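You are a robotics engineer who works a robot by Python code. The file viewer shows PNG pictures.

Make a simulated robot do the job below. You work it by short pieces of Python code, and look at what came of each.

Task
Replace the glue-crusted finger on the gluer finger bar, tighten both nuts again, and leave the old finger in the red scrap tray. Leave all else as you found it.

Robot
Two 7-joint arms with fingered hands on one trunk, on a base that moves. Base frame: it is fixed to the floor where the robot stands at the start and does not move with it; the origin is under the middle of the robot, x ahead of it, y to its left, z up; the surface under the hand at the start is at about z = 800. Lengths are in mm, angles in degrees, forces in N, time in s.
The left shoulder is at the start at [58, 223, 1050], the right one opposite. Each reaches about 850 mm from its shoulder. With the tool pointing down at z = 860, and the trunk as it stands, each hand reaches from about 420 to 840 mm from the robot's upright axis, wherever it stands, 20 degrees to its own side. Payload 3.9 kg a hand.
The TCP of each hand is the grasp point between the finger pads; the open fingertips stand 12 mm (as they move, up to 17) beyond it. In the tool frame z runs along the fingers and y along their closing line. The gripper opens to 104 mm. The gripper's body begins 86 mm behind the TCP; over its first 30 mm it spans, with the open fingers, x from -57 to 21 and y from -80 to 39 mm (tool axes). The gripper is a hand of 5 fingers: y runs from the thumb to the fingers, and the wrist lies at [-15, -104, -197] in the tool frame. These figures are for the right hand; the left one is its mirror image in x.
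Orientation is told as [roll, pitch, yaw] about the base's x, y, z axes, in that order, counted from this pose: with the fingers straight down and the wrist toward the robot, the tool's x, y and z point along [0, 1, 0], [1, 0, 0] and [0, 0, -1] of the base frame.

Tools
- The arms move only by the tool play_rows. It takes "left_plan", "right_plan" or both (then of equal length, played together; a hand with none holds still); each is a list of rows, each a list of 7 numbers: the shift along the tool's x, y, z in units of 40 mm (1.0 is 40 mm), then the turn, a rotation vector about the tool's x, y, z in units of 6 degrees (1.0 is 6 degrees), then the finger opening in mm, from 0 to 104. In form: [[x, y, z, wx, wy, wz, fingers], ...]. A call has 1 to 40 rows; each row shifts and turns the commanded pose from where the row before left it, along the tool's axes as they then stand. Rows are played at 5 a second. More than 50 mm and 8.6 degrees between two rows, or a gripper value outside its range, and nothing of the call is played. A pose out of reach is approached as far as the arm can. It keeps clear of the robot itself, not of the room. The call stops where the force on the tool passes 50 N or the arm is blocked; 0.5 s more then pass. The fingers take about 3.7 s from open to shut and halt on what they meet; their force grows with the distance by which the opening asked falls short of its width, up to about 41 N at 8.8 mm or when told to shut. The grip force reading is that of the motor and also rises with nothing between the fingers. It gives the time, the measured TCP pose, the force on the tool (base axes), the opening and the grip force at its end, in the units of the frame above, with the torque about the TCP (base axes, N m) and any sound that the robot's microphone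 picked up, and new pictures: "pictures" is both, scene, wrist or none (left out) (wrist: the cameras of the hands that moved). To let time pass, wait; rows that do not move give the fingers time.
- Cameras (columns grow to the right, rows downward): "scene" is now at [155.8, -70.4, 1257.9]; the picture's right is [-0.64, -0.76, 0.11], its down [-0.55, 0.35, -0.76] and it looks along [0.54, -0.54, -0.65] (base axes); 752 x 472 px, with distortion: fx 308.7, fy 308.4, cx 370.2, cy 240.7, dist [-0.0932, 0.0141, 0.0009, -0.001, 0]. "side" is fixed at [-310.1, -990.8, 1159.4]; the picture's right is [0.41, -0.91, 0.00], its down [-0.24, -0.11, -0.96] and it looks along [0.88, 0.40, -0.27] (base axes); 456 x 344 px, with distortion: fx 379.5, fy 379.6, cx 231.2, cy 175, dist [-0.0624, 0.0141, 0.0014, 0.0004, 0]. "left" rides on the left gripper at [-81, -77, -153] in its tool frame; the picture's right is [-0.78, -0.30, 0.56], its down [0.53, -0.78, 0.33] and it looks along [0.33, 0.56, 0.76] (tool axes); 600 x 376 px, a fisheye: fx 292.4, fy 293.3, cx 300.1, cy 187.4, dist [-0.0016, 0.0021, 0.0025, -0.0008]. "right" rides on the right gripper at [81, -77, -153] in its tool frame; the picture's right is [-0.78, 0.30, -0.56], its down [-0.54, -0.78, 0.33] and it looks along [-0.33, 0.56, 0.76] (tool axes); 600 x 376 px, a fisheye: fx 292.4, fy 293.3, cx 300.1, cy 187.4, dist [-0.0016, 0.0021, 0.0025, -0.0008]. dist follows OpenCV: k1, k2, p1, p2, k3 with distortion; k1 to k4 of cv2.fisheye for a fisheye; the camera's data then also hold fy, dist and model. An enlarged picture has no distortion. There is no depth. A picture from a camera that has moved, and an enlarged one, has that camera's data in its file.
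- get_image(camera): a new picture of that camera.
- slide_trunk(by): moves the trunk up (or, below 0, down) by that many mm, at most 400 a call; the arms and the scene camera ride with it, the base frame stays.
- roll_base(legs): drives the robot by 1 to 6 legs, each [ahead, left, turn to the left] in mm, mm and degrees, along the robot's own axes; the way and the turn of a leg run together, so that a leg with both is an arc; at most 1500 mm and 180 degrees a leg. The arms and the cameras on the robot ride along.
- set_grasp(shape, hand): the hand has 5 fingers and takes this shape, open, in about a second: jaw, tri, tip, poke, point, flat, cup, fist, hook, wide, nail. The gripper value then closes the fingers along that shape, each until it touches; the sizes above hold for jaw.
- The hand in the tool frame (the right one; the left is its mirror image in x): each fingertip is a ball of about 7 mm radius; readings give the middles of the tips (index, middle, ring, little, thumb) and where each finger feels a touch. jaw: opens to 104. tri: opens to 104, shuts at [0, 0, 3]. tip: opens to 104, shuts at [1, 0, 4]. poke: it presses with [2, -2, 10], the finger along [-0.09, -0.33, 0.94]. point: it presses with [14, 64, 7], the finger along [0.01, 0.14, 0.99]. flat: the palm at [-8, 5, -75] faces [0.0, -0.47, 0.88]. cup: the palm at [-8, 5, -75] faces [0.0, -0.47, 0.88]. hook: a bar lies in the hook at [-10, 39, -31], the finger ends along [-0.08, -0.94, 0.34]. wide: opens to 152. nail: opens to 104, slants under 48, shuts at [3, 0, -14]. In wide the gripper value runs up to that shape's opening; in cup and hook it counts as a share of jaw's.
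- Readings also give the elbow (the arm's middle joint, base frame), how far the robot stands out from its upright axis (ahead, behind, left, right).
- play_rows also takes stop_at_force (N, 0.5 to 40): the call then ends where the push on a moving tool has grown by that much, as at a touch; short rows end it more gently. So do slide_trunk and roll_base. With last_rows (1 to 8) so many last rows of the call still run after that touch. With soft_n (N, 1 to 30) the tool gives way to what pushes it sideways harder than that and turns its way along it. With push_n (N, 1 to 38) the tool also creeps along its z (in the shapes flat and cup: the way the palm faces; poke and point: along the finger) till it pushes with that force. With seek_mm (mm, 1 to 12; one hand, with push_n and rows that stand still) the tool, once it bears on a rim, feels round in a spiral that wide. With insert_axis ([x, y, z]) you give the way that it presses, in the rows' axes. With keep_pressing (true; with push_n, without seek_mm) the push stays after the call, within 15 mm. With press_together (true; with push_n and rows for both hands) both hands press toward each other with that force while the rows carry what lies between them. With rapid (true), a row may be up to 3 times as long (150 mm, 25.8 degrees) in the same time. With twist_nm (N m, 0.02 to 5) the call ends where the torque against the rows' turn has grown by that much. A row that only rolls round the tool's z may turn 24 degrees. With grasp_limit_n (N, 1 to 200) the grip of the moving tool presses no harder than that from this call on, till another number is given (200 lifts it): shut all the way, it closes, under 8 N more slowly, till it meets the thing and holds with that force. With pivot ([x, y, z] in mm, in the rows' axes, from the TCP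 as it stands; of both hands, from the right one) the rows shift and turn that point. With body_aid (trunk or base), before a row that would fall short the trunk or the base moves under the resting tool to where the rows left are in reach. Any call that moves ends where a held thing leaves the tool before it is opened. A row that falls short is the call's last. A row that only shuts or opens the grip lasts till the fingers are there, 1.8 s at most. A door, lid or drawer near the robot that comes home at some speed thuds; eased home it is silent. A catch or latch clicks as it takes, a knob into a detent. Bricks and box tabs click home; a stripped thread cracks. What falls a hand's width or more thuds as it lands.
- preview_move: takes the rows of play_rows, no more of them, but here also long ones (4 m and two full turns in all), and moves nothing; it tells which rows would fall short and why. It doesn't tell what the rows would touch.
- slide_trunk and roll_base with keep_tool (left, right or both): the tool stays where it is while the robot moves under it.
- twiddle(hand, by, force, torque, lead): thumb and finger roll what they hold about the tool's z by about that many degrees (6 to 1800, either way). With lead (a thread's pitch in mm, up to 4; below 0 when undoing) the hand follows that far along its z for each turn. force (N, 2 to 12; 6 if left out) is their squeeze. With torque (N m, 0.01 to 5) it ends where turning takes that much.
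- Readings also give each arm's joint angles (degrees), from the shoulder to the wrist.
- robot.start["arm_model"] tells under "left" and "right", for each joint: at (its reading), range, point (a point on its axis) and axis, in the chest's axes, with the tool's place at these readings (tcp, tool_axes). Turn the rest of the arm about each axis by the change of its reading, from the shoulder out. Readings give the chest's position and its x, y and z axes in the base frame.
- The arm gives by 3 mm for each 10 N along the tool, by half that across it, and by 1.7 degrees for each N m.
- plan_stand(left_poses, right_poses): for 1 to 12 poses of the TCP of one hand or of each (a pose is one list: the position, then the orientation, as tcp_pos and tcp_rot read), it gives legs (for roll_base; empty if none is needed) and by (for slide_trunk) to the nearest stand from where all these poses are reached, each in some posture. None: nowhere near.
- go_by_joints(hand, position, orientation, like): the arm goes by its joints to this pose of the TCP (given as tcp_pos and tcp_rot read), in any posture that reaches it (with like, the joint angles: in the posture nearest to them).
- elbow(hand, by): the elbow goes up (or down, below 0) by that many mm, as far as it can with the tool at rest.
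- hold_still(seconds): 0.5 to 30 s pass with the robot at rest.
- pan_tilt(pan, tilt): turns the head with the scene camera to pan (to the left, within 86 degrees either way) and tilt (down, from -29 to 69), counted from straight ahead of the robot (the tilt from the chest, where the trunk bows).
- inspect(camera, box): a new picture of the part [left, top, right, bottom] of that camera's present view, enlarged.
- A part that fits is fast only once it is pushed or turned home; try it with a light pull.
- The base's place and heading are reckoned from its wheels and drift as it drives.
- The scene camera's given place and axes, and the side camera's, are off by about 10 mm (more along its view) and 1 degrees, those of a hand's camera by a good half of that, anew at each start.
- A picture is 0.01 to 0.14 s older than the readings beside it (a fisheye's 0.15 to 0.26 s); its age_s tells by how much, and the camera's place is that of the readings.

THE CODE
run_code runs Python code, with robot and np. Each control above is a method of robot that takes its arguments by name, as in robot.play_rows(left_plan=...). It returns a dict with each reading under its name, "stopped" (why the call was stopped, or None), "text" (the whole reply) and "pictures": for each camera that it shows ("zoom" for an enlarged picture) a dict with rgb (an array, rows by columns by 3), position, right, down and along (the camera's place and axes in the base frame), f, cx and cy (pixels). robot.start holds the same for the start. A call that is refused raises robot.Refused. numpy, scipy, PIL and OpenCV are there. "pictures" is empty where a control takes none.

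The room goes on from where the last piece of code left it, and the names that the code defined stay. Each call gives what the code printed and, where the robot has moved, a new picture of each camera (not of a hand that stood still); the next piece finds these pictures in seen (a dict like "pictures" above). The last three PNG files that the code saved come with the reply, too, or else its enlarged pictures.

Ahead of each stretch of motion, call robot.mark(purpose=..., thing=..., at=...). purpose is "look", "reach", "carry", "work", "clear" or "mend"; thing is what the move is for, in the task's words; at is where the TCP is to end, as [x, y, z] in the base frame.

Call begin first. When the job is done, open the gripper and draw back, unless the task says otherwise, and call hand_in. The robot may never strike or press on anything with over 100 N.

Request:
begin()

```text
The code runs in /workdir/runs/start0.
time_s: 0.0
left_tcp_pos: [498.0, -76.9, 1002.7]
left_tcp_rot: [0.1, 0.1, 0.1]
left_wrist_force: [0.3, 0.1, 0.0]
left_torque: [-0.04, 0.0, 0.01]
left_grip_width: 103.7
left_grip_force: 0.0
left_shape: jaw
left_fingertips: [[-5.8, 58.3, 2.6], [11.0, 58.4, 4.1], [27.8, 60.4, -0.3], [42.9, 57.8, -19.9], [0.2, -59.3, 1.7]]
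left_joint angles: [102.6, 2.1, -65.6, 93.1, 54.6, -110.6, 76.9]
left_elbow: [383.3, 217.8, 1074.8]
right_tcp_pos: [369.4, -389.9, 1075.6]
right_tcp_rot: [0.0, 0.2, 0.0]
right_wrist_force: [-0.2, 0.4, -0.1]
right_torque: [-0.01, -0.02, -0.03]
right_grip_width: 103.7
right_grip_force: 0.1
right_shape: jaw
right_fingertips: [[5.9, 58.3, 3.0], [-11.0, 58.7, 3.7], [-28.6, 59.7, -0.2], [-42.8, 57.0, -18.3], [0.3, -59.0, 1.0]]
right_joint angles: [75.4, 76.7, -10.1, 119.3, 88.9, -112.4, 33.5]
right_elbow: [137.2, -541.8, 1035.5]
trunk travel left (down, up): [-175.0, 217.0]
robot x, y, heading: [1.0, 1.6, -0.2]
stands out: [574.0, 424.0, 285.0, 617.0]
chest position: [19.9, -2.5, 1056.0]
chest axes: [[0.9857, 0.0004, -0.1687], [0.0, 1.0, 0.0023], [0.1687, -0.0022, 0.9857]]
head pan, tilt: [-40.3, 33.1]
at 0 s; pictures: scene, right, left, side
```

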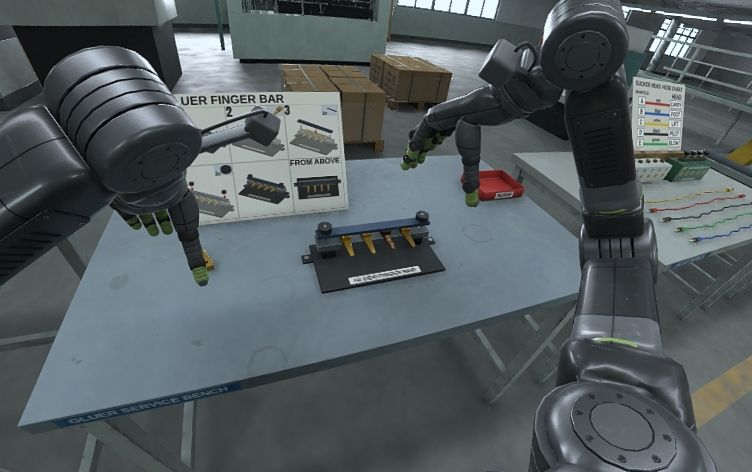

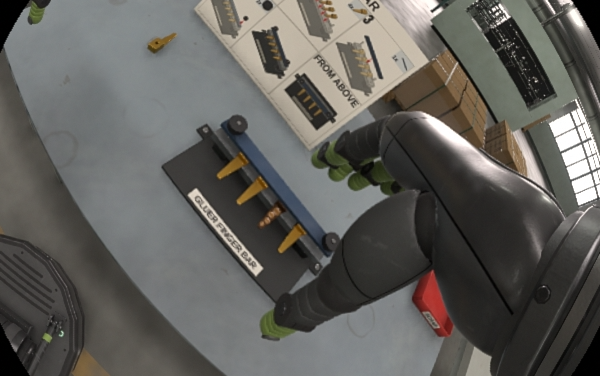

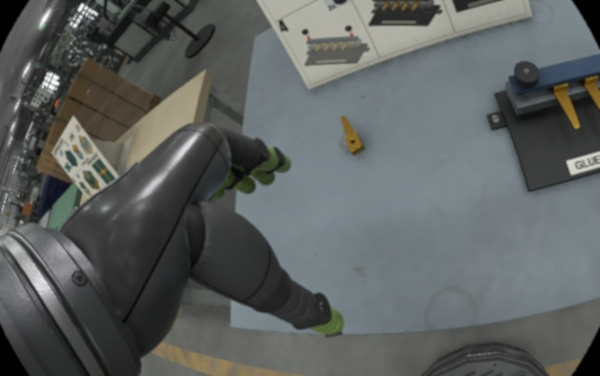

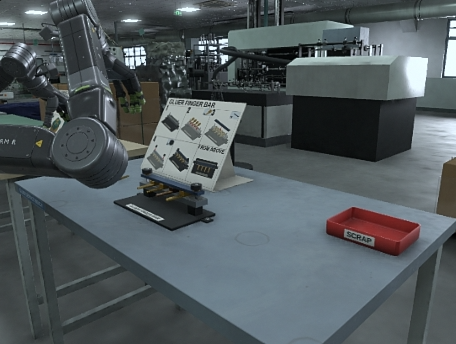

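```python
from PIL import Image
import cv2
def save(p,name):
    Image.fromarray(p['rgb']).save(name)
def zoom(cam,box,name):
    r=robot.inspect(camera=cam,box=box)
    p=r['pictures']['zoom']; save(p,name); return p
z1=zoom('scene',[170,80,360,230],'a.png')
z2=zoom('scene',[295,195,455,300],'b.png')
z3=zoom('side',[135,90,255,200],'c.png')
print({k:(v if k!='rgb' else v.shape) for k,v in z1.items()})
print(robot.start.keys())
print(robot.start['arm_model'])
```

```text
{'position': array([ 155.8,  -70.4, 1257.9]), 'right': array([-0.6373, -0.7631,  0.1074]), 'down': array([-0.5516,  0.3544, -0.755 ]), 'along': array([ 0.5381, -0.5404, -0.6468]), 'f': 901.5, 'cx': 702.9, 'cy': 502.8, 'age_s': 0.018, 'rgb': (472, 752, 3)}
dict_keys(['stopped', 'text', 'time_s', 'left_tcp_pos', 'left_tcp_rot', 'left_wrist_force', 'left_torque', 'left_grip_width', 'left_grip_force', 'left_shape', 'left_fingertips', 'left_joint angles', 'left_elbow', 'right_tcp_pos', 'right_tcp_rot', 'right_wrist_force', 'right_torque', 'right_grip_width', 'right_grip_force', 'right_shape', 'right_fingertips', 'right_joint angles', 'right_elbow', 'trunk travel left (down, up)', 'robot x, y, heading', 'stands out', 'chest position', 'chest axes', 'head pan, tilt', 'pictures', 'arm_model'])
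{'left': {'at': [102.56, 2.07, -65.64, 93.12, 54.64, -110.64, 76.9], 'range': [[-66.0, 170.0], [-23.0, 147.0], [-147.0, 147.0], [2.0, 144.0], [-164.0, 164.0], [-115.0, 115.0], [-172.0, 172.0]], 'point': [[38.4, 155.9, 0.1], [38.4, 225.4, -0.1], [134.3, 229.0, 21.4], [356.7, 219.1, 79.8], [365.3, 130.8, 123.3], [342.4, -56.3, 205.4], [382.4, -56.5, 167.7]], 'axis': [[-0.0004, -1.0, 0.0022], [-0.219, 0.0023, 0.9757], [-0.9751, -0.0362, -0.2187], [0.2138, -0.4143, -0.8846], [0.1115, 0.91, -0.3993], [-0.6677, -0.229, -0.7083], [-0.7281, 0.0026, 0.6855]], 'slides': [False, False, False, False, False, False, False], 'tcp': [478.7, -72.0, 28.7], 'tool_axes': [[0.0002, 1.0, -0.0035], [0.9856, 0.0004, 0.1689], [0.1689, -0.0035, -0.9856]]}, 'right': {'at': [75.36, 76.68, -10.07, 119.34, 88.87, -112.43, 33.52], 'range': [[-66.0, 170.0], [-23.0, 147.0], [-147.0, 147.0], [2.0, 144.0], [-164.0, 164.0], [-115.0, 115.0], [-172.0, 172.0]], 'point': [[38.3, -151.2, 0.8], [38.3, -220.7, 0.9], [60.1, -316.3, -4.6], [119.4, -538.7, 0.9], [151.6, -505.5, 88.2], [203.1, -399.9, 257.0], [243.1, -400.1, 219.3]], 'axis': [[-0.0004, -1.0, 0.0022], [-0.2514, -0.0021, -0.9679], [0.2227, -0.9733, -0.0557], [-0.8834, -0.2256, 0.4107], [0.2503, 0.5136, 0.8207], [0.3785, -0.8321, 0.4053], [0.7282, -0.0026, -0.6854]], 'slides': [False, False, False, False, False, False, False], 'tcp': [339.4, -385.6, 80.2], 'tool_axes': [[-0.0001, 1.0, -0.0039], [0.9856, 0.0008, 0.1691], [0.1691, -0.0038, -0.9856]]}}
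at 0 s; pictures: a.png, b.png, c.png
```

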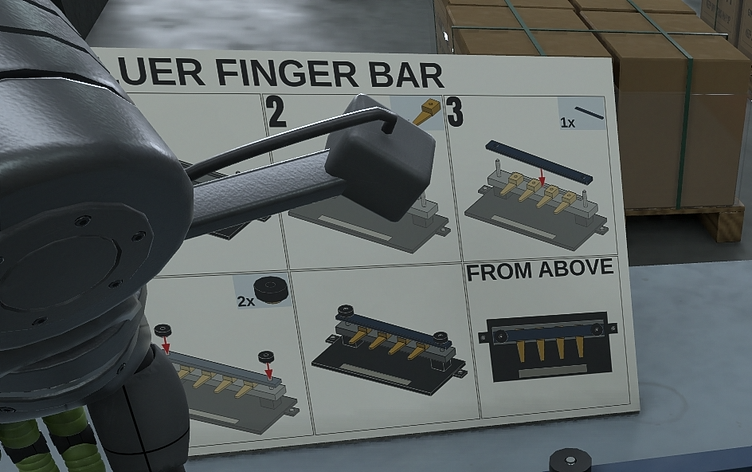

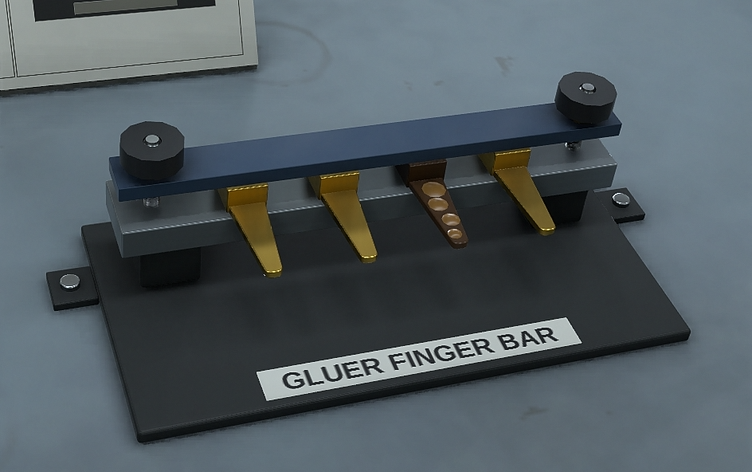

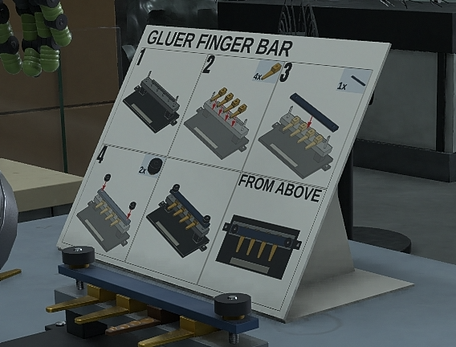

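```python
z4=zoom('left',[320,105,390,165],'a.png')
z5=zoom('right',[190,100,350,290],'b.png')
z6=zoom('right',[270,0,420,100],'c.png')
```

```text
at 0 s; pictures: a.png, b.png, c.png
```

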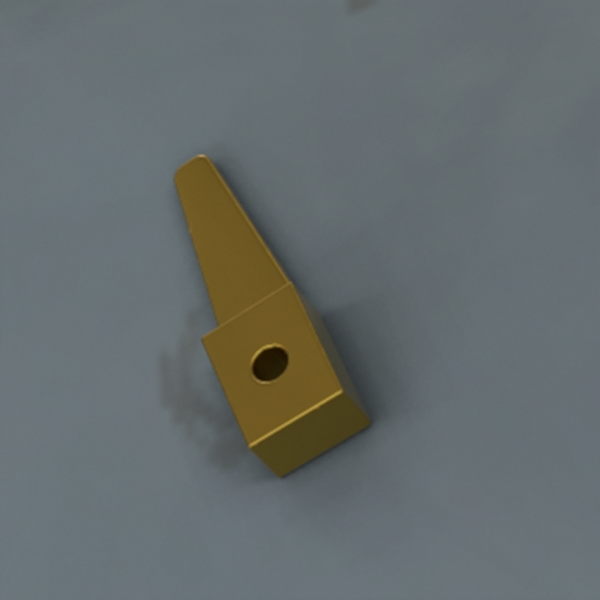

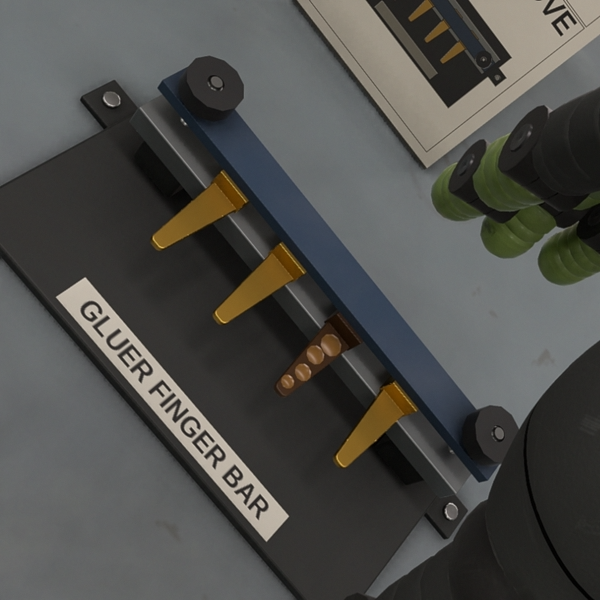

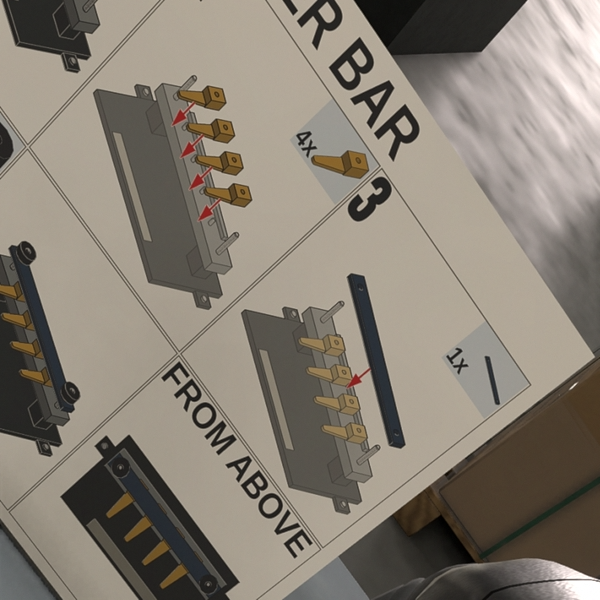

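```python
z7=zoom('side',[155,105,215,150],'a.png')
z8=zoom('side',[130,160,215,225],'b.png')
z9=zoom('scene',[280,110,345,165],'c.png')
```

```text
at 0 s; pictures: a.png, b.png, c.png
```

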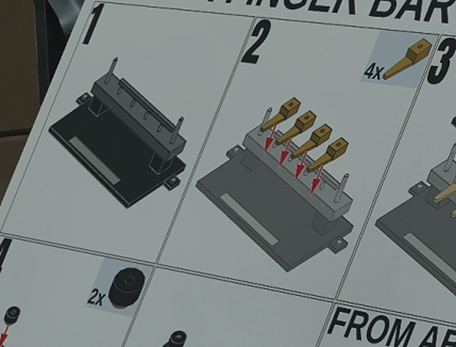

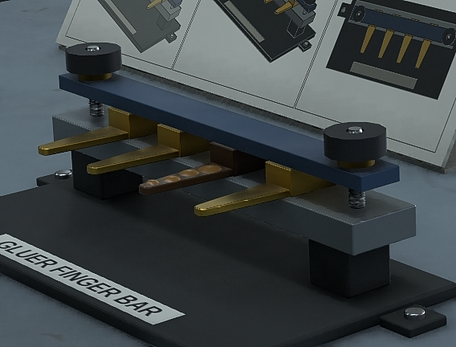

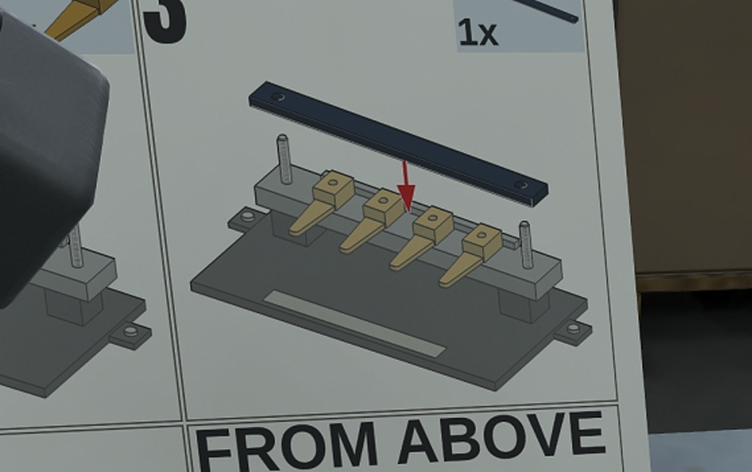

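```python
def ray(p,u,v):
    x=(u-p['cx'])/p['f']; y=(v-p['cy'])/p.get('fy',p['f'])
    if 'dist' in p and p.get('dist') is not None:
        K=np.array([[p['f'],0,p['cx']],[0,p.get('fy',p['f']),p['cy']],[0,0,1.]])
        pt=np.array([[[u,v]]],float)
        if 'fish' in str(p.get('model')):
            x,y=cv2.fisheye.undistortPoints(pt,K,np.array(p['dist'],float))[0,0]
        else:
            x,y=cv2.undistortPoints(pt,K,np.array(p['dist'],float))[0,0]
    d=np.array(p['along'])+x*np.array(p['right'])+y*np.array(p['down'])
    return np.array(p['position'],float),d/np.linalg.norm(d)
def onz(p,u,v,z):
    o,d=ray(p,u,v); return o+d*(z-o[2])/d[2]
def tri(obs):
    A=np.zeros((3,3));b=np.zeros(3);R=[]
    for p,u,v in obs:
        o,d=ray(p,u,v);M=np.eye(3)-np.outer(d,d);A+=M;b+=M@o;R.append((o,M))
    X=np.linalg.solve(A,b)
    return X,[round(float(np.linalg.norm(M@(X-o))),1) for o,M in R]
def proj(p,X):
    d=np.array(X,float)-p['position']; c=np.array([d@p['right'],d@p['down'],d@p['along']])
    if p.get('dist') is not None:
        K=np.array([[p['f'],0,p['cx']],[0,p.get('fy',p['f']),p['cy']],[0,0,1.]])
        if 'fish' in str(p.get('model')):
            return cv2.fisheye.projectPoints(c.reshape(1,1,3),np.zeros(3),np.zeros(3),K,np.array(p['dist'],float))[0][0,0]
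        return cv2.projectPoints(c.reshape(1,1,3),np.zeros(3),np.zeros(3),K,np.array(p['dist'],float))[0][0,0]
    return np.array([p['cx']+p['f']*c[0]/c[2],p['cy']+p['f']*c[1]/c[2]])
np.set_printoptions(precision=2,suppress=True,linewidth=150)
P0=robot.start['pictures']
print({k:v for k,v in P0['left'].items() if k!='rgb'})
z10=zoom('left',[480,40,600,160],'a.png')
z11=zoom('right',[135,20,190,70],'b.png')
z12=zoom('scene',[450,155,540,215],'c.png')
print('studL',tri([(z2,152,140),(z5,215,82),(z8,93,47)]))
print('studR',tri([(z2,587,87),(z5,498,433),(z8,354,129)]))
print('boltL',tri([(z2,69,281),(z5,111,99),(z8,63,173)]))
print('boltR',tri([(z2,621,198),(z5,451,511),(z8,415,311)]))
```

```text
{'position': array([ 421.9, -158.8, 1153.1]), 'right': array([-0.3 , -0.78, -0.56]), 'down': array([-0.78,  0.53, -0.33]), 'along': array([ 0.55,  0.33, -0.76]), 'f': 292.4, 'cx': 300.1, 'cy': 187.4, 'fy': 293.3, 'dist': array([-0.,  0.,  0., -0.]), 'model': 'fisheye', 'age_s': 0.198}
studL (array([ 558.74, -331.56,  888.96]), [12.1, 14.6, 3.4])
studR (array([ 482.18, -539.02,  887.26]), [9.5, 11.9, 3.4])
boltL (array([ 572.63, -295.36,  808.67]), [11.4, 14.2, 4.2])
boltR (array([ 467.97, -577.18,  806.74]), [8.2, 10.4, 3.1])
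at 0 s; pictures: a.png, b.png, c.png
```

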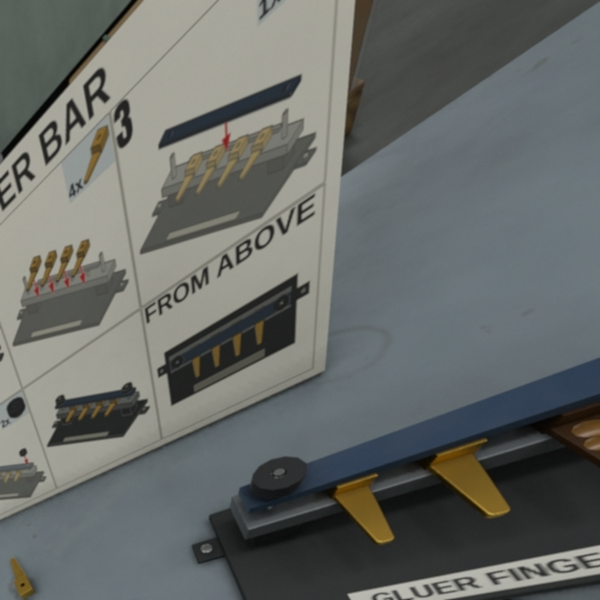

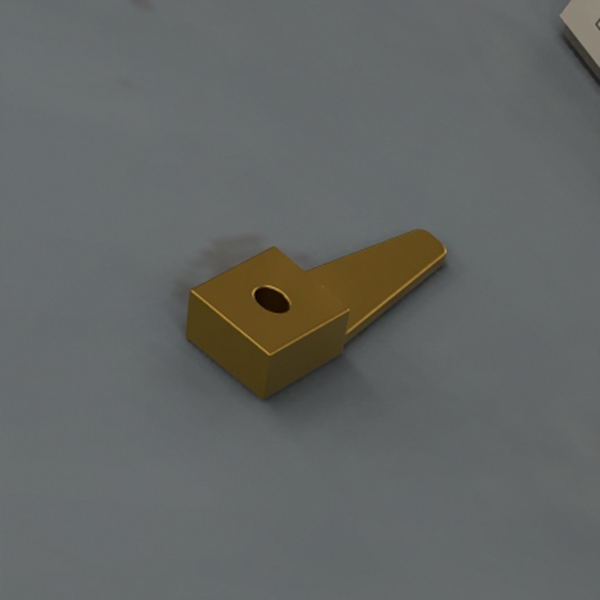

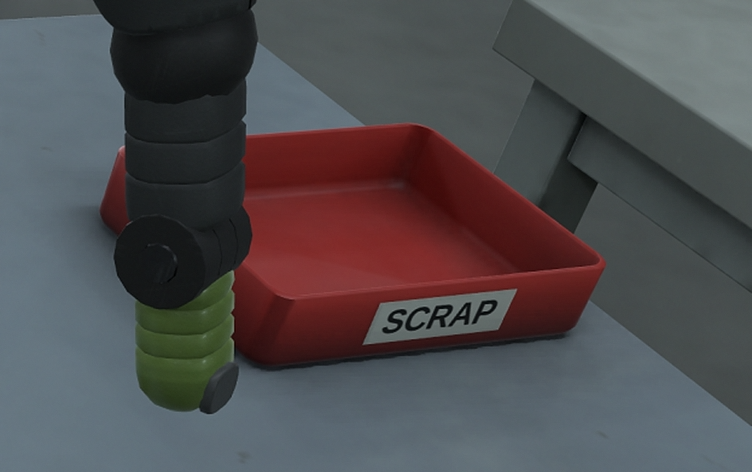

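```python
def Rcam(p):
    R=np.array([p['right'],p['down'],p['along']],float).T
    U,S,Vt=np.linalg.svd(R); return U@Vt
for zz,c in [(z1,'scene'),(z2,'scene'),(z3,'side'),(z4,'left'),(z5,'right'),(z6,'right'),(z7,'side'),(z8,'side'),(z9,'scene'),(z10,'left'),(z11,'right'),(z12,'scene')]:
    zz['cam']=c; zz['Rm']=Rcam(P0[c])
for c in P0: P0[c]['cam']=c; P0[c]['Rm']=Rcam(P0[c])
def zoom(cam,box,name=None):
    full=robot.get_image(camera=cam)['pictures'][cam]
    p=robot.inspect(camera=cam,box=[int(round(b)) for b in box])['pictures']['zoom']
    p['cam']=cam; p['Rm']=Rcam(full)
    if name: save(p,name)
    return p
def montage(ps,name,cols=2):
    h=max(p['rgb'].shape[0] for p in ps); w=max(p['rgb'].shape[1] for p in ps)
    rows=(len(ps)+cols-1)//cols
    M=np.zeros((rows*h,cols*w,3),np.uint8)
    for i,p in enumerate(ps):
        a=p['rgb']; M[(i//cols)*h:(i//cols)*h+a.shape[0],(i%cols)*w:(i%cols)*w+a.shape[1]]=a
    Image.fromarray(M).save(name)
z13=zoom('side',[315,190,430,270],'a.png')
z14=zoom('left',[480,50,560,135],'b.png')
z15=zoom('side',[180,178,215,215],'c.png')
print({k:v for k,v in z14.items() if k!='rgb'})
print('hole',tri([(z4,269,363),(z11,272,299)]))
print('tip',tri([(z4,188,162),(z11,437,237)]))
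```

```text
{'position': array([ 421.9, -158.8, 1153.1]), 'right': array([-0.3 , -0.78, -0.56]), 'down': array([-0.78,  0.53, -0.33]), 'along': array([ 0.55,  0.33, -0.76]), 'f': 897.1, 'cx': -642.7, 'cy': 720.4, 'age_s': 0.198, 'cam': 'left', 'Rm': array([[-0.3 , -0.78,  0.55],
       [-0.78,  0.53,  0.33],
       [-0.56, -0.33, -0.76]])}
hole (array([ 661.07, -117.98,  841.84]), [0.2, 0.2])
tip (array([ 720.5 , -122.33,  830.94]), [0.4, 0.4])
at 0 s; pictures: a.png, b.png, c.png
```

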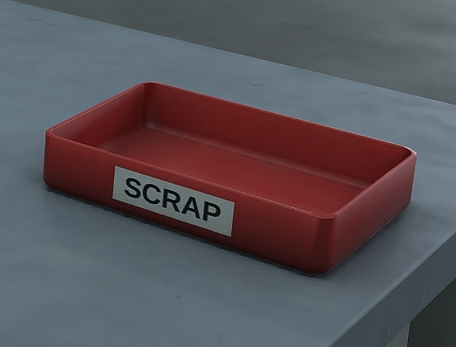

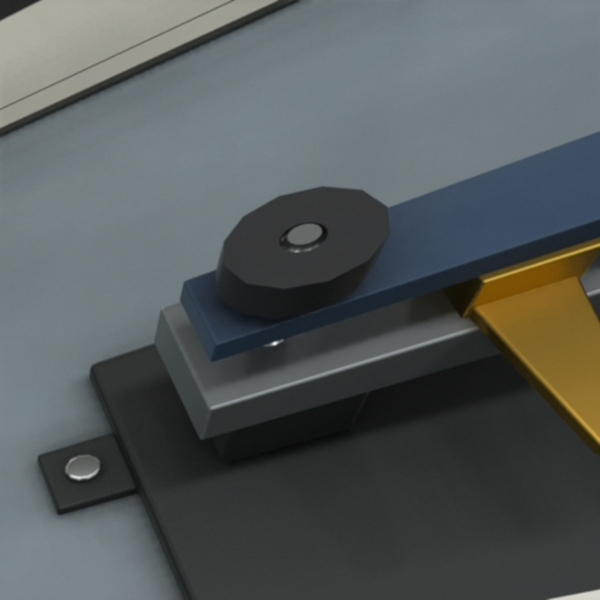

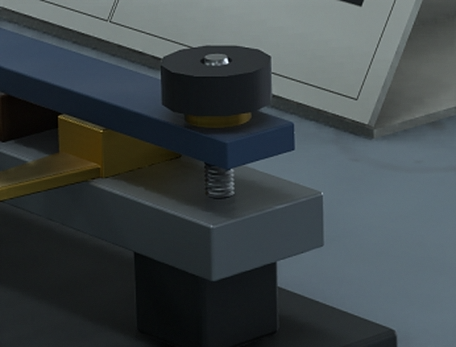

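```python
from scipy.spatial.transform import Rotation as Rot
from scipy.optimize import least_squares
R0=np.array([[0,1,0],[1,0,0],[0,0,-1.]]).T
def Rtool(rpy): return Rot.from_euler('xyz',rpy,degrees=True).as_matrix()@R0
def rpy_of(R): return Rot.from_matrix(R@R0.T).as_euler('xyz',degrees=True)
S=robot.start
def tipsW(r,h):
    return np.array(r[h+'_tcp_pos'])+(Rtool(r[h+'_tcp_rot'])@np.array(r[h+'_fingertips']).T).T
for h in ['left','right']:
    T=tipsW(S,h)
    for c in ['scene',h,'side']:
        print(h,c,[proj(P0[c],t).round(1).tolist() for t in T])
print(proj(z12,tipsW(S,'right')[4]), z12['f'])
def mark_tips(p,r,hs,rad=7):
    a=p['rgb'].copy()
    for h in hs:
        for t in tipsW(r,h):
            d=t-p['position']; d/=np.linalg.norm(d); e1=np.cross(d,[0,0,1.]);e1/=np.linalg.norm(e1);e2=np.cross(d,e1)
            pts=np.array([proj(p,t+rad*(np.cos(k)*e1+np.sin(k)*e2)) for k in np.linspace(0,2*np.pi,30)])
            cv2.polylines(a,[np.round(pts*16).astype(np.int32)],True,(255,0,0),1,cv2.LINE_AA,4)
    return {'rgb':a}
q1=zoom('right',[245,295,305,355]);q2=zoom('right',[300,125,400,205]);q3=zoom('left',[300,295,360,350]);q4=zoom('left',[210,130,300,205])
montage([mark_tips(q1,S,['right']),mark_tips(q2,S,['right']),mark_tips(q3,S,['left']),mark_tips(q4,S,['left'])],'a.png')
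q5=zoom('scene',[170,245,240,295]);q6=zoom('scene',[385,125,495,215]);q7=zoom('right',[10,0,70,45]);q8=zoom('side',[110,65,165,115])
montage([mark_tips(q5,S,['left']),mark_tips(q6,S,['right']),mark_tips(q7,S,['left']),mark_tips(q8,S,['left','right'])],'b.png')
```

```text
left scene [[162.0, 217.7], [148.6, 222.7], [133.0, 223.6], [113.8, 216.0], [182.0, 273.7]]
left left [[281.4, 169.8], [266.1, 182.7], [246.3, 190.4], [215.6, 195.2], [328.0, 330.3]]
left side [[79.8, 125.2], [75.9, 125.4], [72.4, 123.7], [67.6, 117.3], [47.2, 130.2]]
right scene [[402.5, 155.8], [410.4, 153.9], [418.6, 148.9], [428.8, 136.4], [472.2, 191.8]]
right right [[312.4, 172.6], [328.6, 184.7], [348.4, 194.0], [376.6, 199.0], [265.6, 330.5]]
right side [[128.6, 108.7], [134.3, 109.3], [140.4, 107.8], [144.2, 100.4], [95.4, 112.7]]
[189.6  294.75] 2297.3
at 0 s; pictures: a.png, b.png
```

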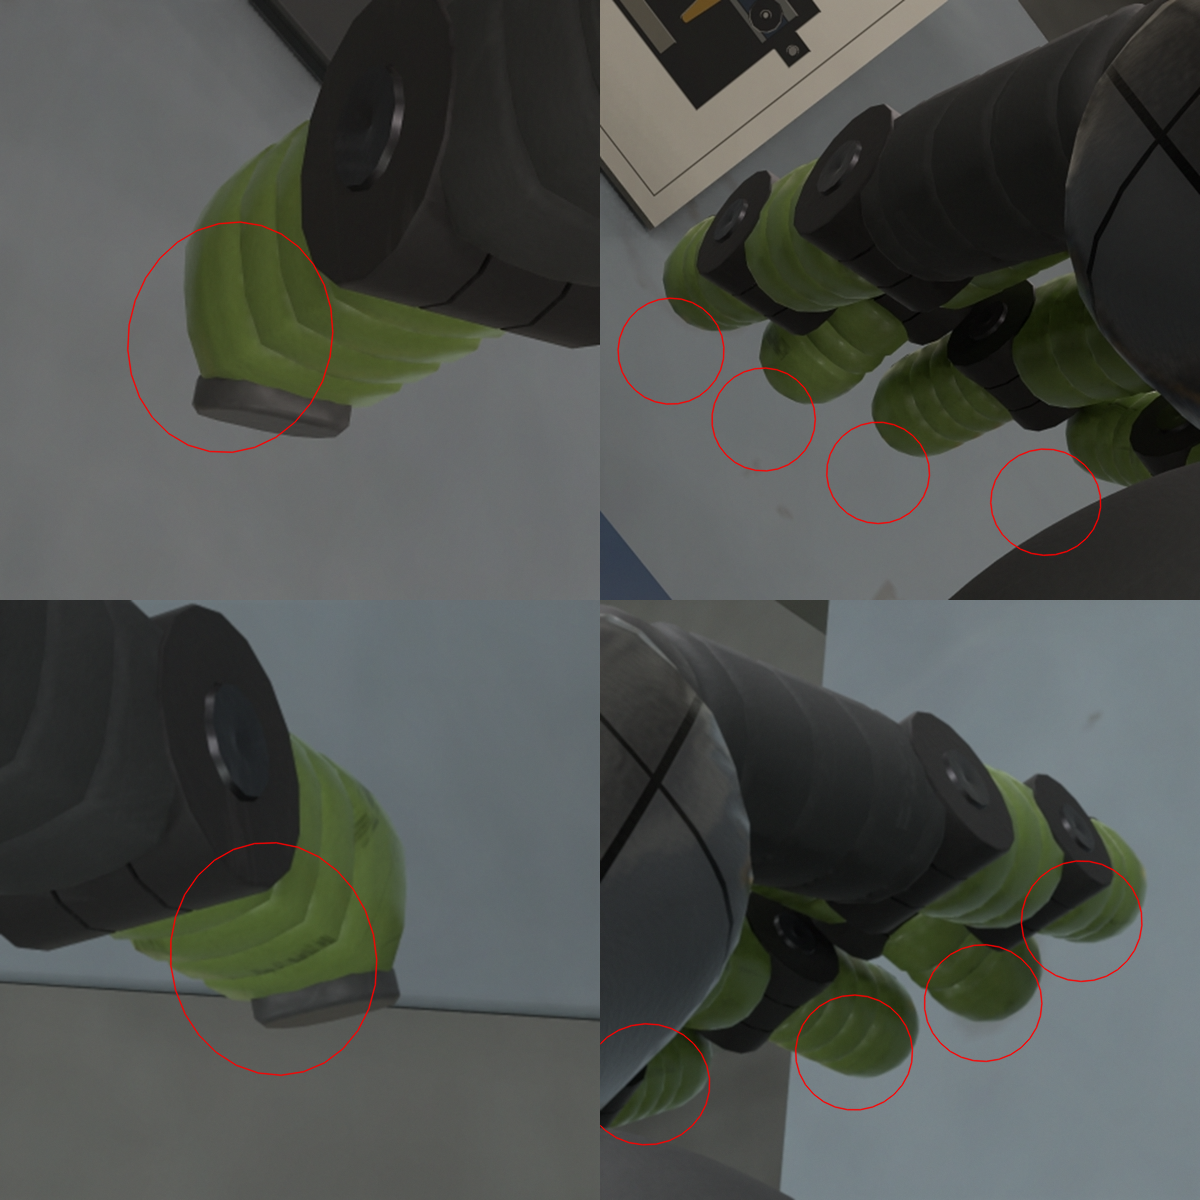

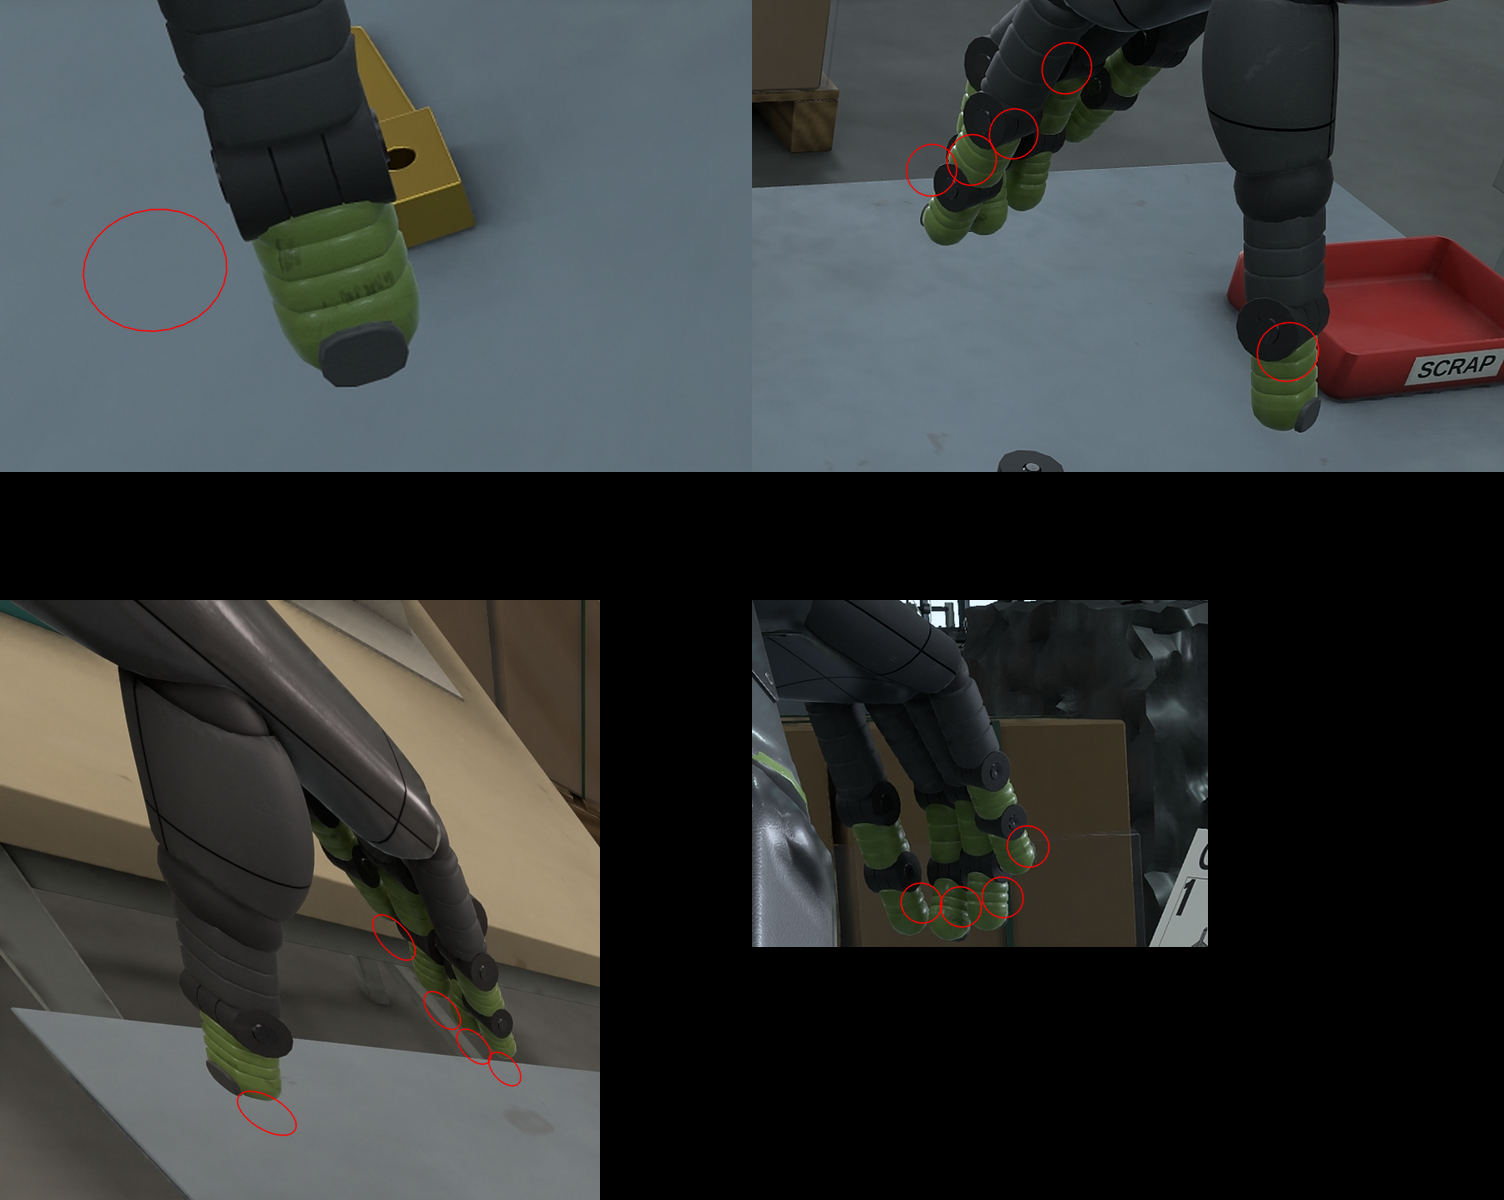

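```python
CAMS=['scene','side','left','right']
CAL={c:np.zeros(6) for c in CAMS}
def cray(p,u,v,cal=None):
    o,d=ray(p,u,v); c=(cal or CAL)[p['cam']]; Rm=p['Rm']
    return o+Rm@c[:3], Rm@Rot.from_rotvec(np.radians(c[3:])).as_matrix()@Rm.T@d
def cproj(p,X):
    c=CAL[p['cam']];Rm=p['Rm']
    d=np.array(X,float)-(p['position']+Rm@c[:3])
    d=Rm@Rot.from_rotvec(np.radians(c[3:])).as_matrix().T@Rm.T@d
    M=np.array([p['right'],p['down'],p['along']],float).T
    if p.get('dist') is None:
        k=np.linalg.solve(M,d); return np.array([p['cx']+p['f']*k[0]/k[2],p['cy']+p['f']*k[1]/k[2]])
    return proj(p,p['position']+d)
def conz(p,u,v,z):
    o,d=cray(p,u,v); return o+d*(z-o[2])/d[2]
def ctri(obs):
    A=np.zeros((3,3));b=np.zeros(3);R=[]
    for p,u,v in obs:
        o,d=cray(p,u,v);M=np.eye(3)-np.outer(d,d);A+=M;b+=M@o;R.append((o,M))
    X=np.linalg.solve(A,b)
    return X,[round(float(np.linalg.norm(M@(X-o))),1) for o,M in R]
TR=tipsW(S,'right');TL=tipsW(S,'left')
KNOWN=[(q1,289,287,TR[4]),(q2,116,279,TR[0]),(q2,211,353,TR[1]),(q2,323,406,TR[2]),(q2,520,436,TR[3]),
(q3,303,279,TL[4]),(q4,487,281,TL[0]),(q4,382,362,TL[1]),(q4,259,418,TL[2]),(q4,50,460,TL[3]),
(q5,348,318,TL[4]),(q6,195,219,TR[0]),(q6,233,211,TR[1]),(q6,273,187,TR[2]),(q6,336,118,TR[3]),(q6,531,402,TR[4]),
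(q7,250,477,TL[4]),(q7,500,440,TL[0]),(q8,156,315,TR[0]),(q8,198,320,TR[1]),(q8,237,311,TR[2]),(q8,265,254,TR[3])]
OBS={'studL':[(z2,152,140),(z5,215,82),(z8,93,47),(z14,304,234)],
'studR':[(z2,587,87),(z5,498,433),(z15,215,57)],
'boltL':[(z2,69,281),(z5,111,99),(z8,63,173),(z14,83,466)],
'boltR':[(z2,621,198),(z5,451,511),(z8,415,311)],
'hole':[(z4,269,363),(z11,272,299),(q5,399,157)],
'nf_c1':[(z4,343,391),(z11,269,353),(q5,461,180)],
'nf_c2':[(z4,291,283),(z11,349,309),(q5,430,108)],
'nf_c3':[(z4,202,339),(z11,273,247)],
'nf_c4':[(z4,250,445),(z11,190,290)],
'nf_tip':[(z4,188,162),(z11,437,237)],
'cardBR':[(z1,629,404),(z10,314,367),(z5,426,151),(z15,358,99),(q2,54,195)],
'cardMR':[(z1,618,256),(z6,321,545),(z10,324,183)],
'cardTR':[(z1,604,97),(z6,530,387)],
'trayTL':[(z12,380,303),(z13,115,166)],'trayTR':[(z12,517,290),(z13,234,203)],
'stripFL':[(z2,119,189),(z14,214,346)],
'barFL':[(z2,122,235),(z14,211,408)],
'stripFR':[(z2,622,123),(z15,227,143)],
'barFR':[(z2,617,165),(z15,211,228)],
}
PTS={}
def bundle(verbose=True):
    names=list(OBS)
    pre=[]
    for i,n in enumerate(names):
        for ob in OBS[n]:
            p,u,v=ob[:3]; o,d=ray(p,u,v); pre.append((i,None,CAMS.index(p['cam']),o,d,p['Rm'],0.4))
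    for p,u,v,X in KNOWN:
        o,d=ray(p,u,v); pre.append((-1,X,CAMS.index(p['cam']),o,d,p['Rm'],1.0))
    x0=np.concatenate([np.concatenate([CAL[c] for c in CAMS])]+[ctri(OBS[n])[0] for n in names])
    def f(x):
        C=x[:24].reshape(4,6);X=x[24:].reshape(-1,3);out=[]
        dR=[Rot.from_rotvec(np.radians(c[3:])).as_matrix() for c in C]
        for i,K,ci,o,d,Rm,s in pre:
            P=X[i] if i>=0 else K
            oo=o+Rm@C[ci,:3];dd=Rm@dR[ci]@Rm.T@d;w=P-oo;L=w@dd
            out.append((w-L*dd)/np.hypot(s,L*0.0015))
        for ci in range(4):
            k=1 if ci<2 else 0.6
            out.append(C[ci]/(k*np.array([8,8,12,.8,.8,.8])))
        return np.concatenate(out)
    s=least_squares(f,x0,loss='soft_l1')
    for i,c in enumerate(CAMS): CAL[c]=s.x[6*i:6*i+6]
    for i,n in enumerate(names): PTS[n]=s.x[24+3*i:27+3*i]
    if verbose:
        for c in CAMS: print(c,CAL[c])
        for n in names:
            e=[]
            for p,u,v in OBS[n]:
                o,d=cray(p,u,v);w=PTS[n]-o;e.append(round(float(np.linalg.norm(w-(w@d)*d)),1))
            print(n,PTS[n],e)
        e=[]
        for p,u,v,X in KNOWN:
            o,d=cray(p,u,v);w=X-o;e.append(round(float(np.linalg.norm(w-(w@d)*d)),1))
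        print(e)
bundle()
```

```text
scene [ -3.72  -7.82 -25.31   0.1   -0.54   0.08]
side [ 0.69 -1.39  2.48  0.1   0.1   0.41]
left [-1.94  2.45 -1.15 -0.58  0.41  0.59]
right [-4.37  9.04 10.14  0.17 -0.26  0.19]
studL [ 563.7  -329.94  889.4 ] [0.1, 0.2, 0.3, 0.1]
studR [ 483.76 -537.65  889.56] [0.4, 0.2, 0.1]
boltL [ 578.1 -292.6  808.5] [0.2, 0.3, 0.3, 0.2]
boltR [ 469.53 -574.85  808.82] [0.2, 0.1, 0.1]
hole [ 672.29 -112.81  815.85] [0.2, 0.1, 0.3]
nf_c1 [ 657.54 -121.42  816.22] [0.0, 0.1, 0.0]
nf_c2 [ 685.12 -123.47  815.11] [0.1, 0.1, 0.2]
nf_c3 [ 686.63 -104.07  815.12] [0.1, 0.2]
nf_c4 [ 659.41 -102.22  815.97] [0.2, 0.3]
nf_tip [ 733.39 -117.73  805.49] [0.1, 0.2]
cardBR [ 686.27 -474.83  812.19] [1.1, 0.5, 0.3, 0.4, 0.2]
cardMR [ 745.77 -496.97  925.93] [1.2, 1.0, 0.4]
cardTR [ 812.61 -525.9  1035.11] [0.5, 0.2]
trayTL [ 489.22 -901.59  829.03] [0.1, 0.0]
trayTR [ 464.22 -966.35  828.66] [0.2, 0.1]
stripFL [ 558.96 -308.7   872.71] [0.7, 0.3]
barFL [ 554.51 -308.11  848.93] [0.2, 0.1]
stripFR [ 466.64 -550.38  872.55] [0.2, 0.3]
barFR [ 460.96 -547.8   850.17] [0.0, 0.0]
[0.2, 0.1, 0.1, 1.1, 1.3, 0.7, 0.4, 0.7, 0.2, 1.3, 0.3, 1.0, 0.5, 0.6, 3.7, 0.8, 0.6, 0.7, 0.5, 0.7, 1.0, 1.2]
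at 0 s; pictures: none, as the robot has not moved
```

```python
def setbar():
    global O,A_,B_,YAW
    O=(PTS['studL']+PTS['studR'])/2; O[2]=0
    B_=PTS['studL']-PTS['studR'];B_[2]=0;B_/=np.linalg.norm(B_);A_=np.cross(B_,[0,0,1.]);YAW=np.degrees(np.arctan2(A_[1],A_[0]))
setbar()
def tobar(X): d=np.array(X)-O; return np.array([d@A_,d@B_,d[2]])
def frombar(a,b,z): return O+a*A_+b*B_+np.array([0,0,z])
print(O,YAW)
for n in PTS: print(n,tobar(PTS[n]))
print('finger head front corners (top, z864)')
for uv in [(227,189),(268,184),(320,178),(360,173),(409,165),(447,161),(495,153),(531,149)]: print(tobar(conz(z2,*uv,864)))
print('tips')
for uv in [(273,272),(369,257),(459,243),(547,230)]: print(tobar(conz(z2,*uv,854)))
print('table corners',[tobar(conz(P0['scene'],*uv,801)) for uv in [(20,425),(578,293),(480,157)]],[conz(P0['scene'],*uv,801) for uv in [(20,425),(578,293),(480,157)]])
print('plate',[tobar(conz(z2,*uv,807)) for uv in [(137,436),(691,333),(82,226)]])
print('tray',[conz(z13,*uv,835) for uv in [(46,131),(147,82),(417,152),(327,217)]])
print('card',[tobar(conz(P0['left'],*uv,802)) for uv in [(308,89),(533,17)]])
q9=zoom('side',[190,181,204,199],'a.png'); print(q9['f'],q9['rgb'].shape,z15['f'])
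q10=zoom('scene',[312,218,342,248],'b.png'); print(q10['f'])
q11=zoom('right',[215,108,258,150],'c.png')
d=PTS['studR']-z15['position']; s=(d@z15['along'])/z15['f']; print('mm/px',s,'nut',110*s,'stud',30*s,'collar',67*s)
```

```text
[ 523.73 -433.8     0.  ] -21.049862021642856
studL [ -0.   111.28 889.4 ]
studR [  -0.   -111.28  889.56]
boltL [  0.03 151.3  808.5 ]
boltR [   0.09 -151.11  808.82]
hole [ 23.35 352.92 815.85]
nf_c1 [ 12.69 339.59 816.22]
nf_c2 [ 39.16 347.59 815.11]
nf_c3 [ 33.6  366.23 815.12]
nf_c4 [  7.53 358.18 815.97]
nf_tip [ 82.15 370.28 805.49]
cardBR [166.43  20.09 812.19]
cardMR [229.91  20.79 925.93]
cardTR [ 302.69   17.81 1035.11]
trayTL [ 135.82 -448.97  829.03]
trayTR [ 135.75 -518.39  828.66]
stripFL [-12.05 129.4  872.71]
barFL [-16.42 128.36 848.93]
stripFR [ -11.4  -129.31  872.55]
barFR [ -17.63 -128.94  850.17]
finger head front corners (top, z864)
[-11.53  77.96 864.  ]
[-11.87  58.08 864.  ]
[-12.56  32.43 864.  ]
[-12.82  12.21 864.  ]
[-11.77 -13.57 864.  ]
[-12.57 -33.38 864.  ]
[-11.4  -59.81 864.  ]
[-12.01 -79.41 864.  ]
tips
[-60.48  68.82 854.  ]
[-60.35  22.77 854.  ]
[-60.27 -22.33 854.  ]
[-60.64 -68.14 854.  ]
table corners [array([-237.17,  594.17,  801.  ]), array([-239.67, -420.57,  801.  ]), array([ 427.41, -598.28,  801.  ])] [array([515.8 , 205.91, 801.  ]), array([ 148.99, -740.21,  801.  ]), array([  707.72, -1145.67,   801.  ])]
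plate [array([-100.74,  139.01,  807.  ]), array([-100.75, -139.31,  807.  ]), array([ 39.96, 138.24, 807.  ])]
tray [array([ 511.53, -858.69,  835.  ]), array([ 621.08, -902.52,  835.  ]), array([  562.17, -1056.23,   835.  ]), array([  450.66, -1011.34,   835.  ])]
card [array([174.26, 433.93, 802.  ]), array([165.5 ,   8.68, 802.  ])]
5768.4 (347, 456, 3) 3547.8
4042.1
mm/px 0.26750378256935353 nut 29.42541608262889 stud 8.025113477080605 collar 17.92275343214669
at 0 s; pictures: a.png, b.png, c.png
```

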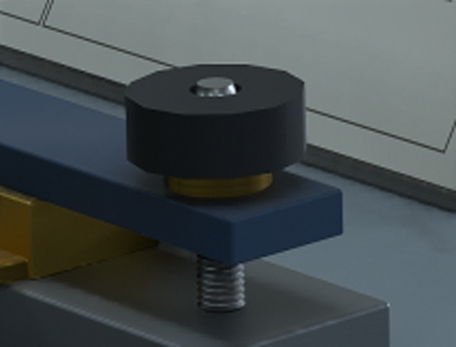

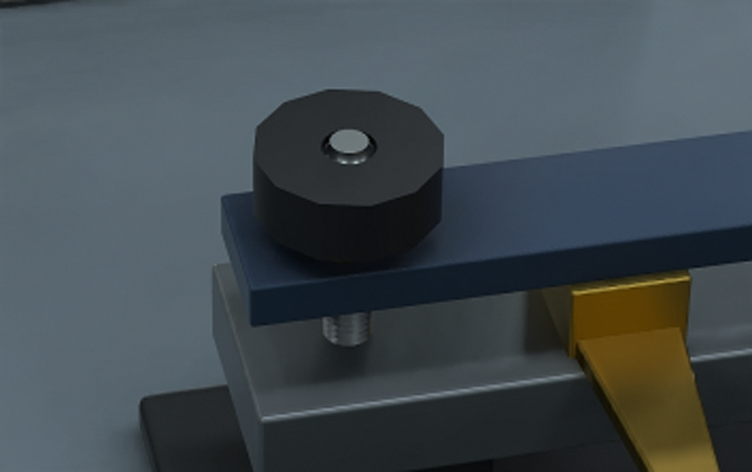

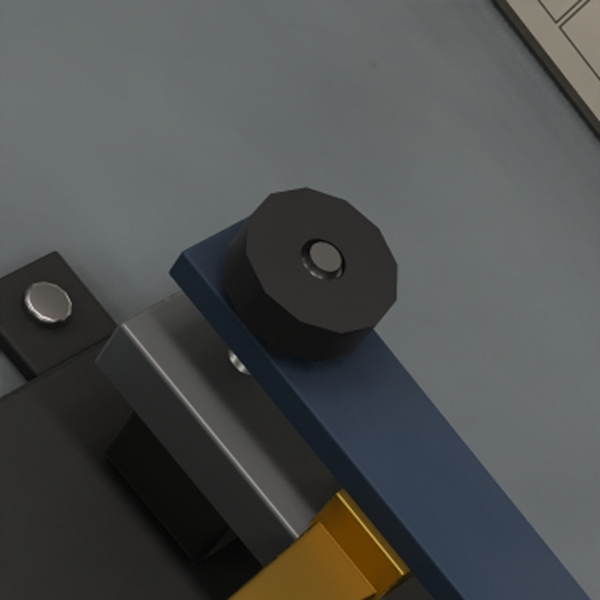

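```python
def pose(a,b,z,yaw): return list(map(float,frombar(a,b,z)))+[0.,0.,float(((yaw+YAW+180)%360)-180)]
def ps(l,r):
    try:
        x=robot.plan_stand(left_poses=l,right_poses=r); return x['text']
    except Exception as e: return repr(e)
print('B1',ps([pose(0,111,885,-30),pose(23,353,812,106),pose(0,-23,862,-90)],[pose(0,-111,885,30),pose(0,0,872,0),pose(0,-23,862,90),pose(190,-460,825,0)]))
print('B2',ps([pose(0,111,885,-30),pose(23,353,812,-74),pose(0,-23,862,90)],[pose(0,-111,885,30),pose(0,0,872,0),pose(0,-23,862,90),pose(190,-460,825,0)]))
print('C1',ps([pose(0,111,885,-30),pose(0,0,872,0)],[pose(0,-111,885,30),pose(0,-23,862,90),pose(190,-460,825,0),pose(23,353,812,106),pose(0,-23,862,-90)]))
print('C2',ps([pose(0,111,885,-30),pose(0,0,872,0)],[pose(0,-111,885,30),pose(0,-23,862,90),pose(190,-460,825,0),pose(23,353,812,-74)]))
AM=S['arm_model']
def fk(h,q):
    m=AM[h];R=np.eye(3);t=np.zeros(3);pts=[]
    for i in range(7):
        p=np.array(m['point'][i]);ax=np.array(m['axis'][i]);ax=ax/np.linalg.norm(ax)
        pts.append(R@p+t)
        Ri=Rot.from_rotvec(ax*np.radians(q[i]-m['at'][i])).as_matrix()
        t=t+R@(p-Ri@p);R=R@Ri
    return R@np.array(m['tcp'])+t,R@np.array(m['tool_axes']).T,np.array(pts)
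Cp=np.array(S['chest position']);CR=np.array(S['chest axes']).T
for h in ['left','right']:
    p,R,_=fk(h,S[h+'_joint angles']);print(Cp+CR@p,rpy_of(CR@R))
```

```text
B1 legs: [[75.0, -300.0, 0.0]]
by: -100.0
B2 legs: [[150.0, -300.0, 0.0], [0.0, 0.0, -15.0]]
by: 0.0
C1 legs: [[225.0, -150.0, 0.0], [0.0, 0.0, -15.0]]
by: 0.0
C2 legs: None
by: None
[ 497.01  -74.28 1003.98] [-0.15 -0.09  0.06]
[ 368.01 -388.2  1077.08] [-0.06 -0.03  0.06]
at 0 s; pictures: scene, side
```

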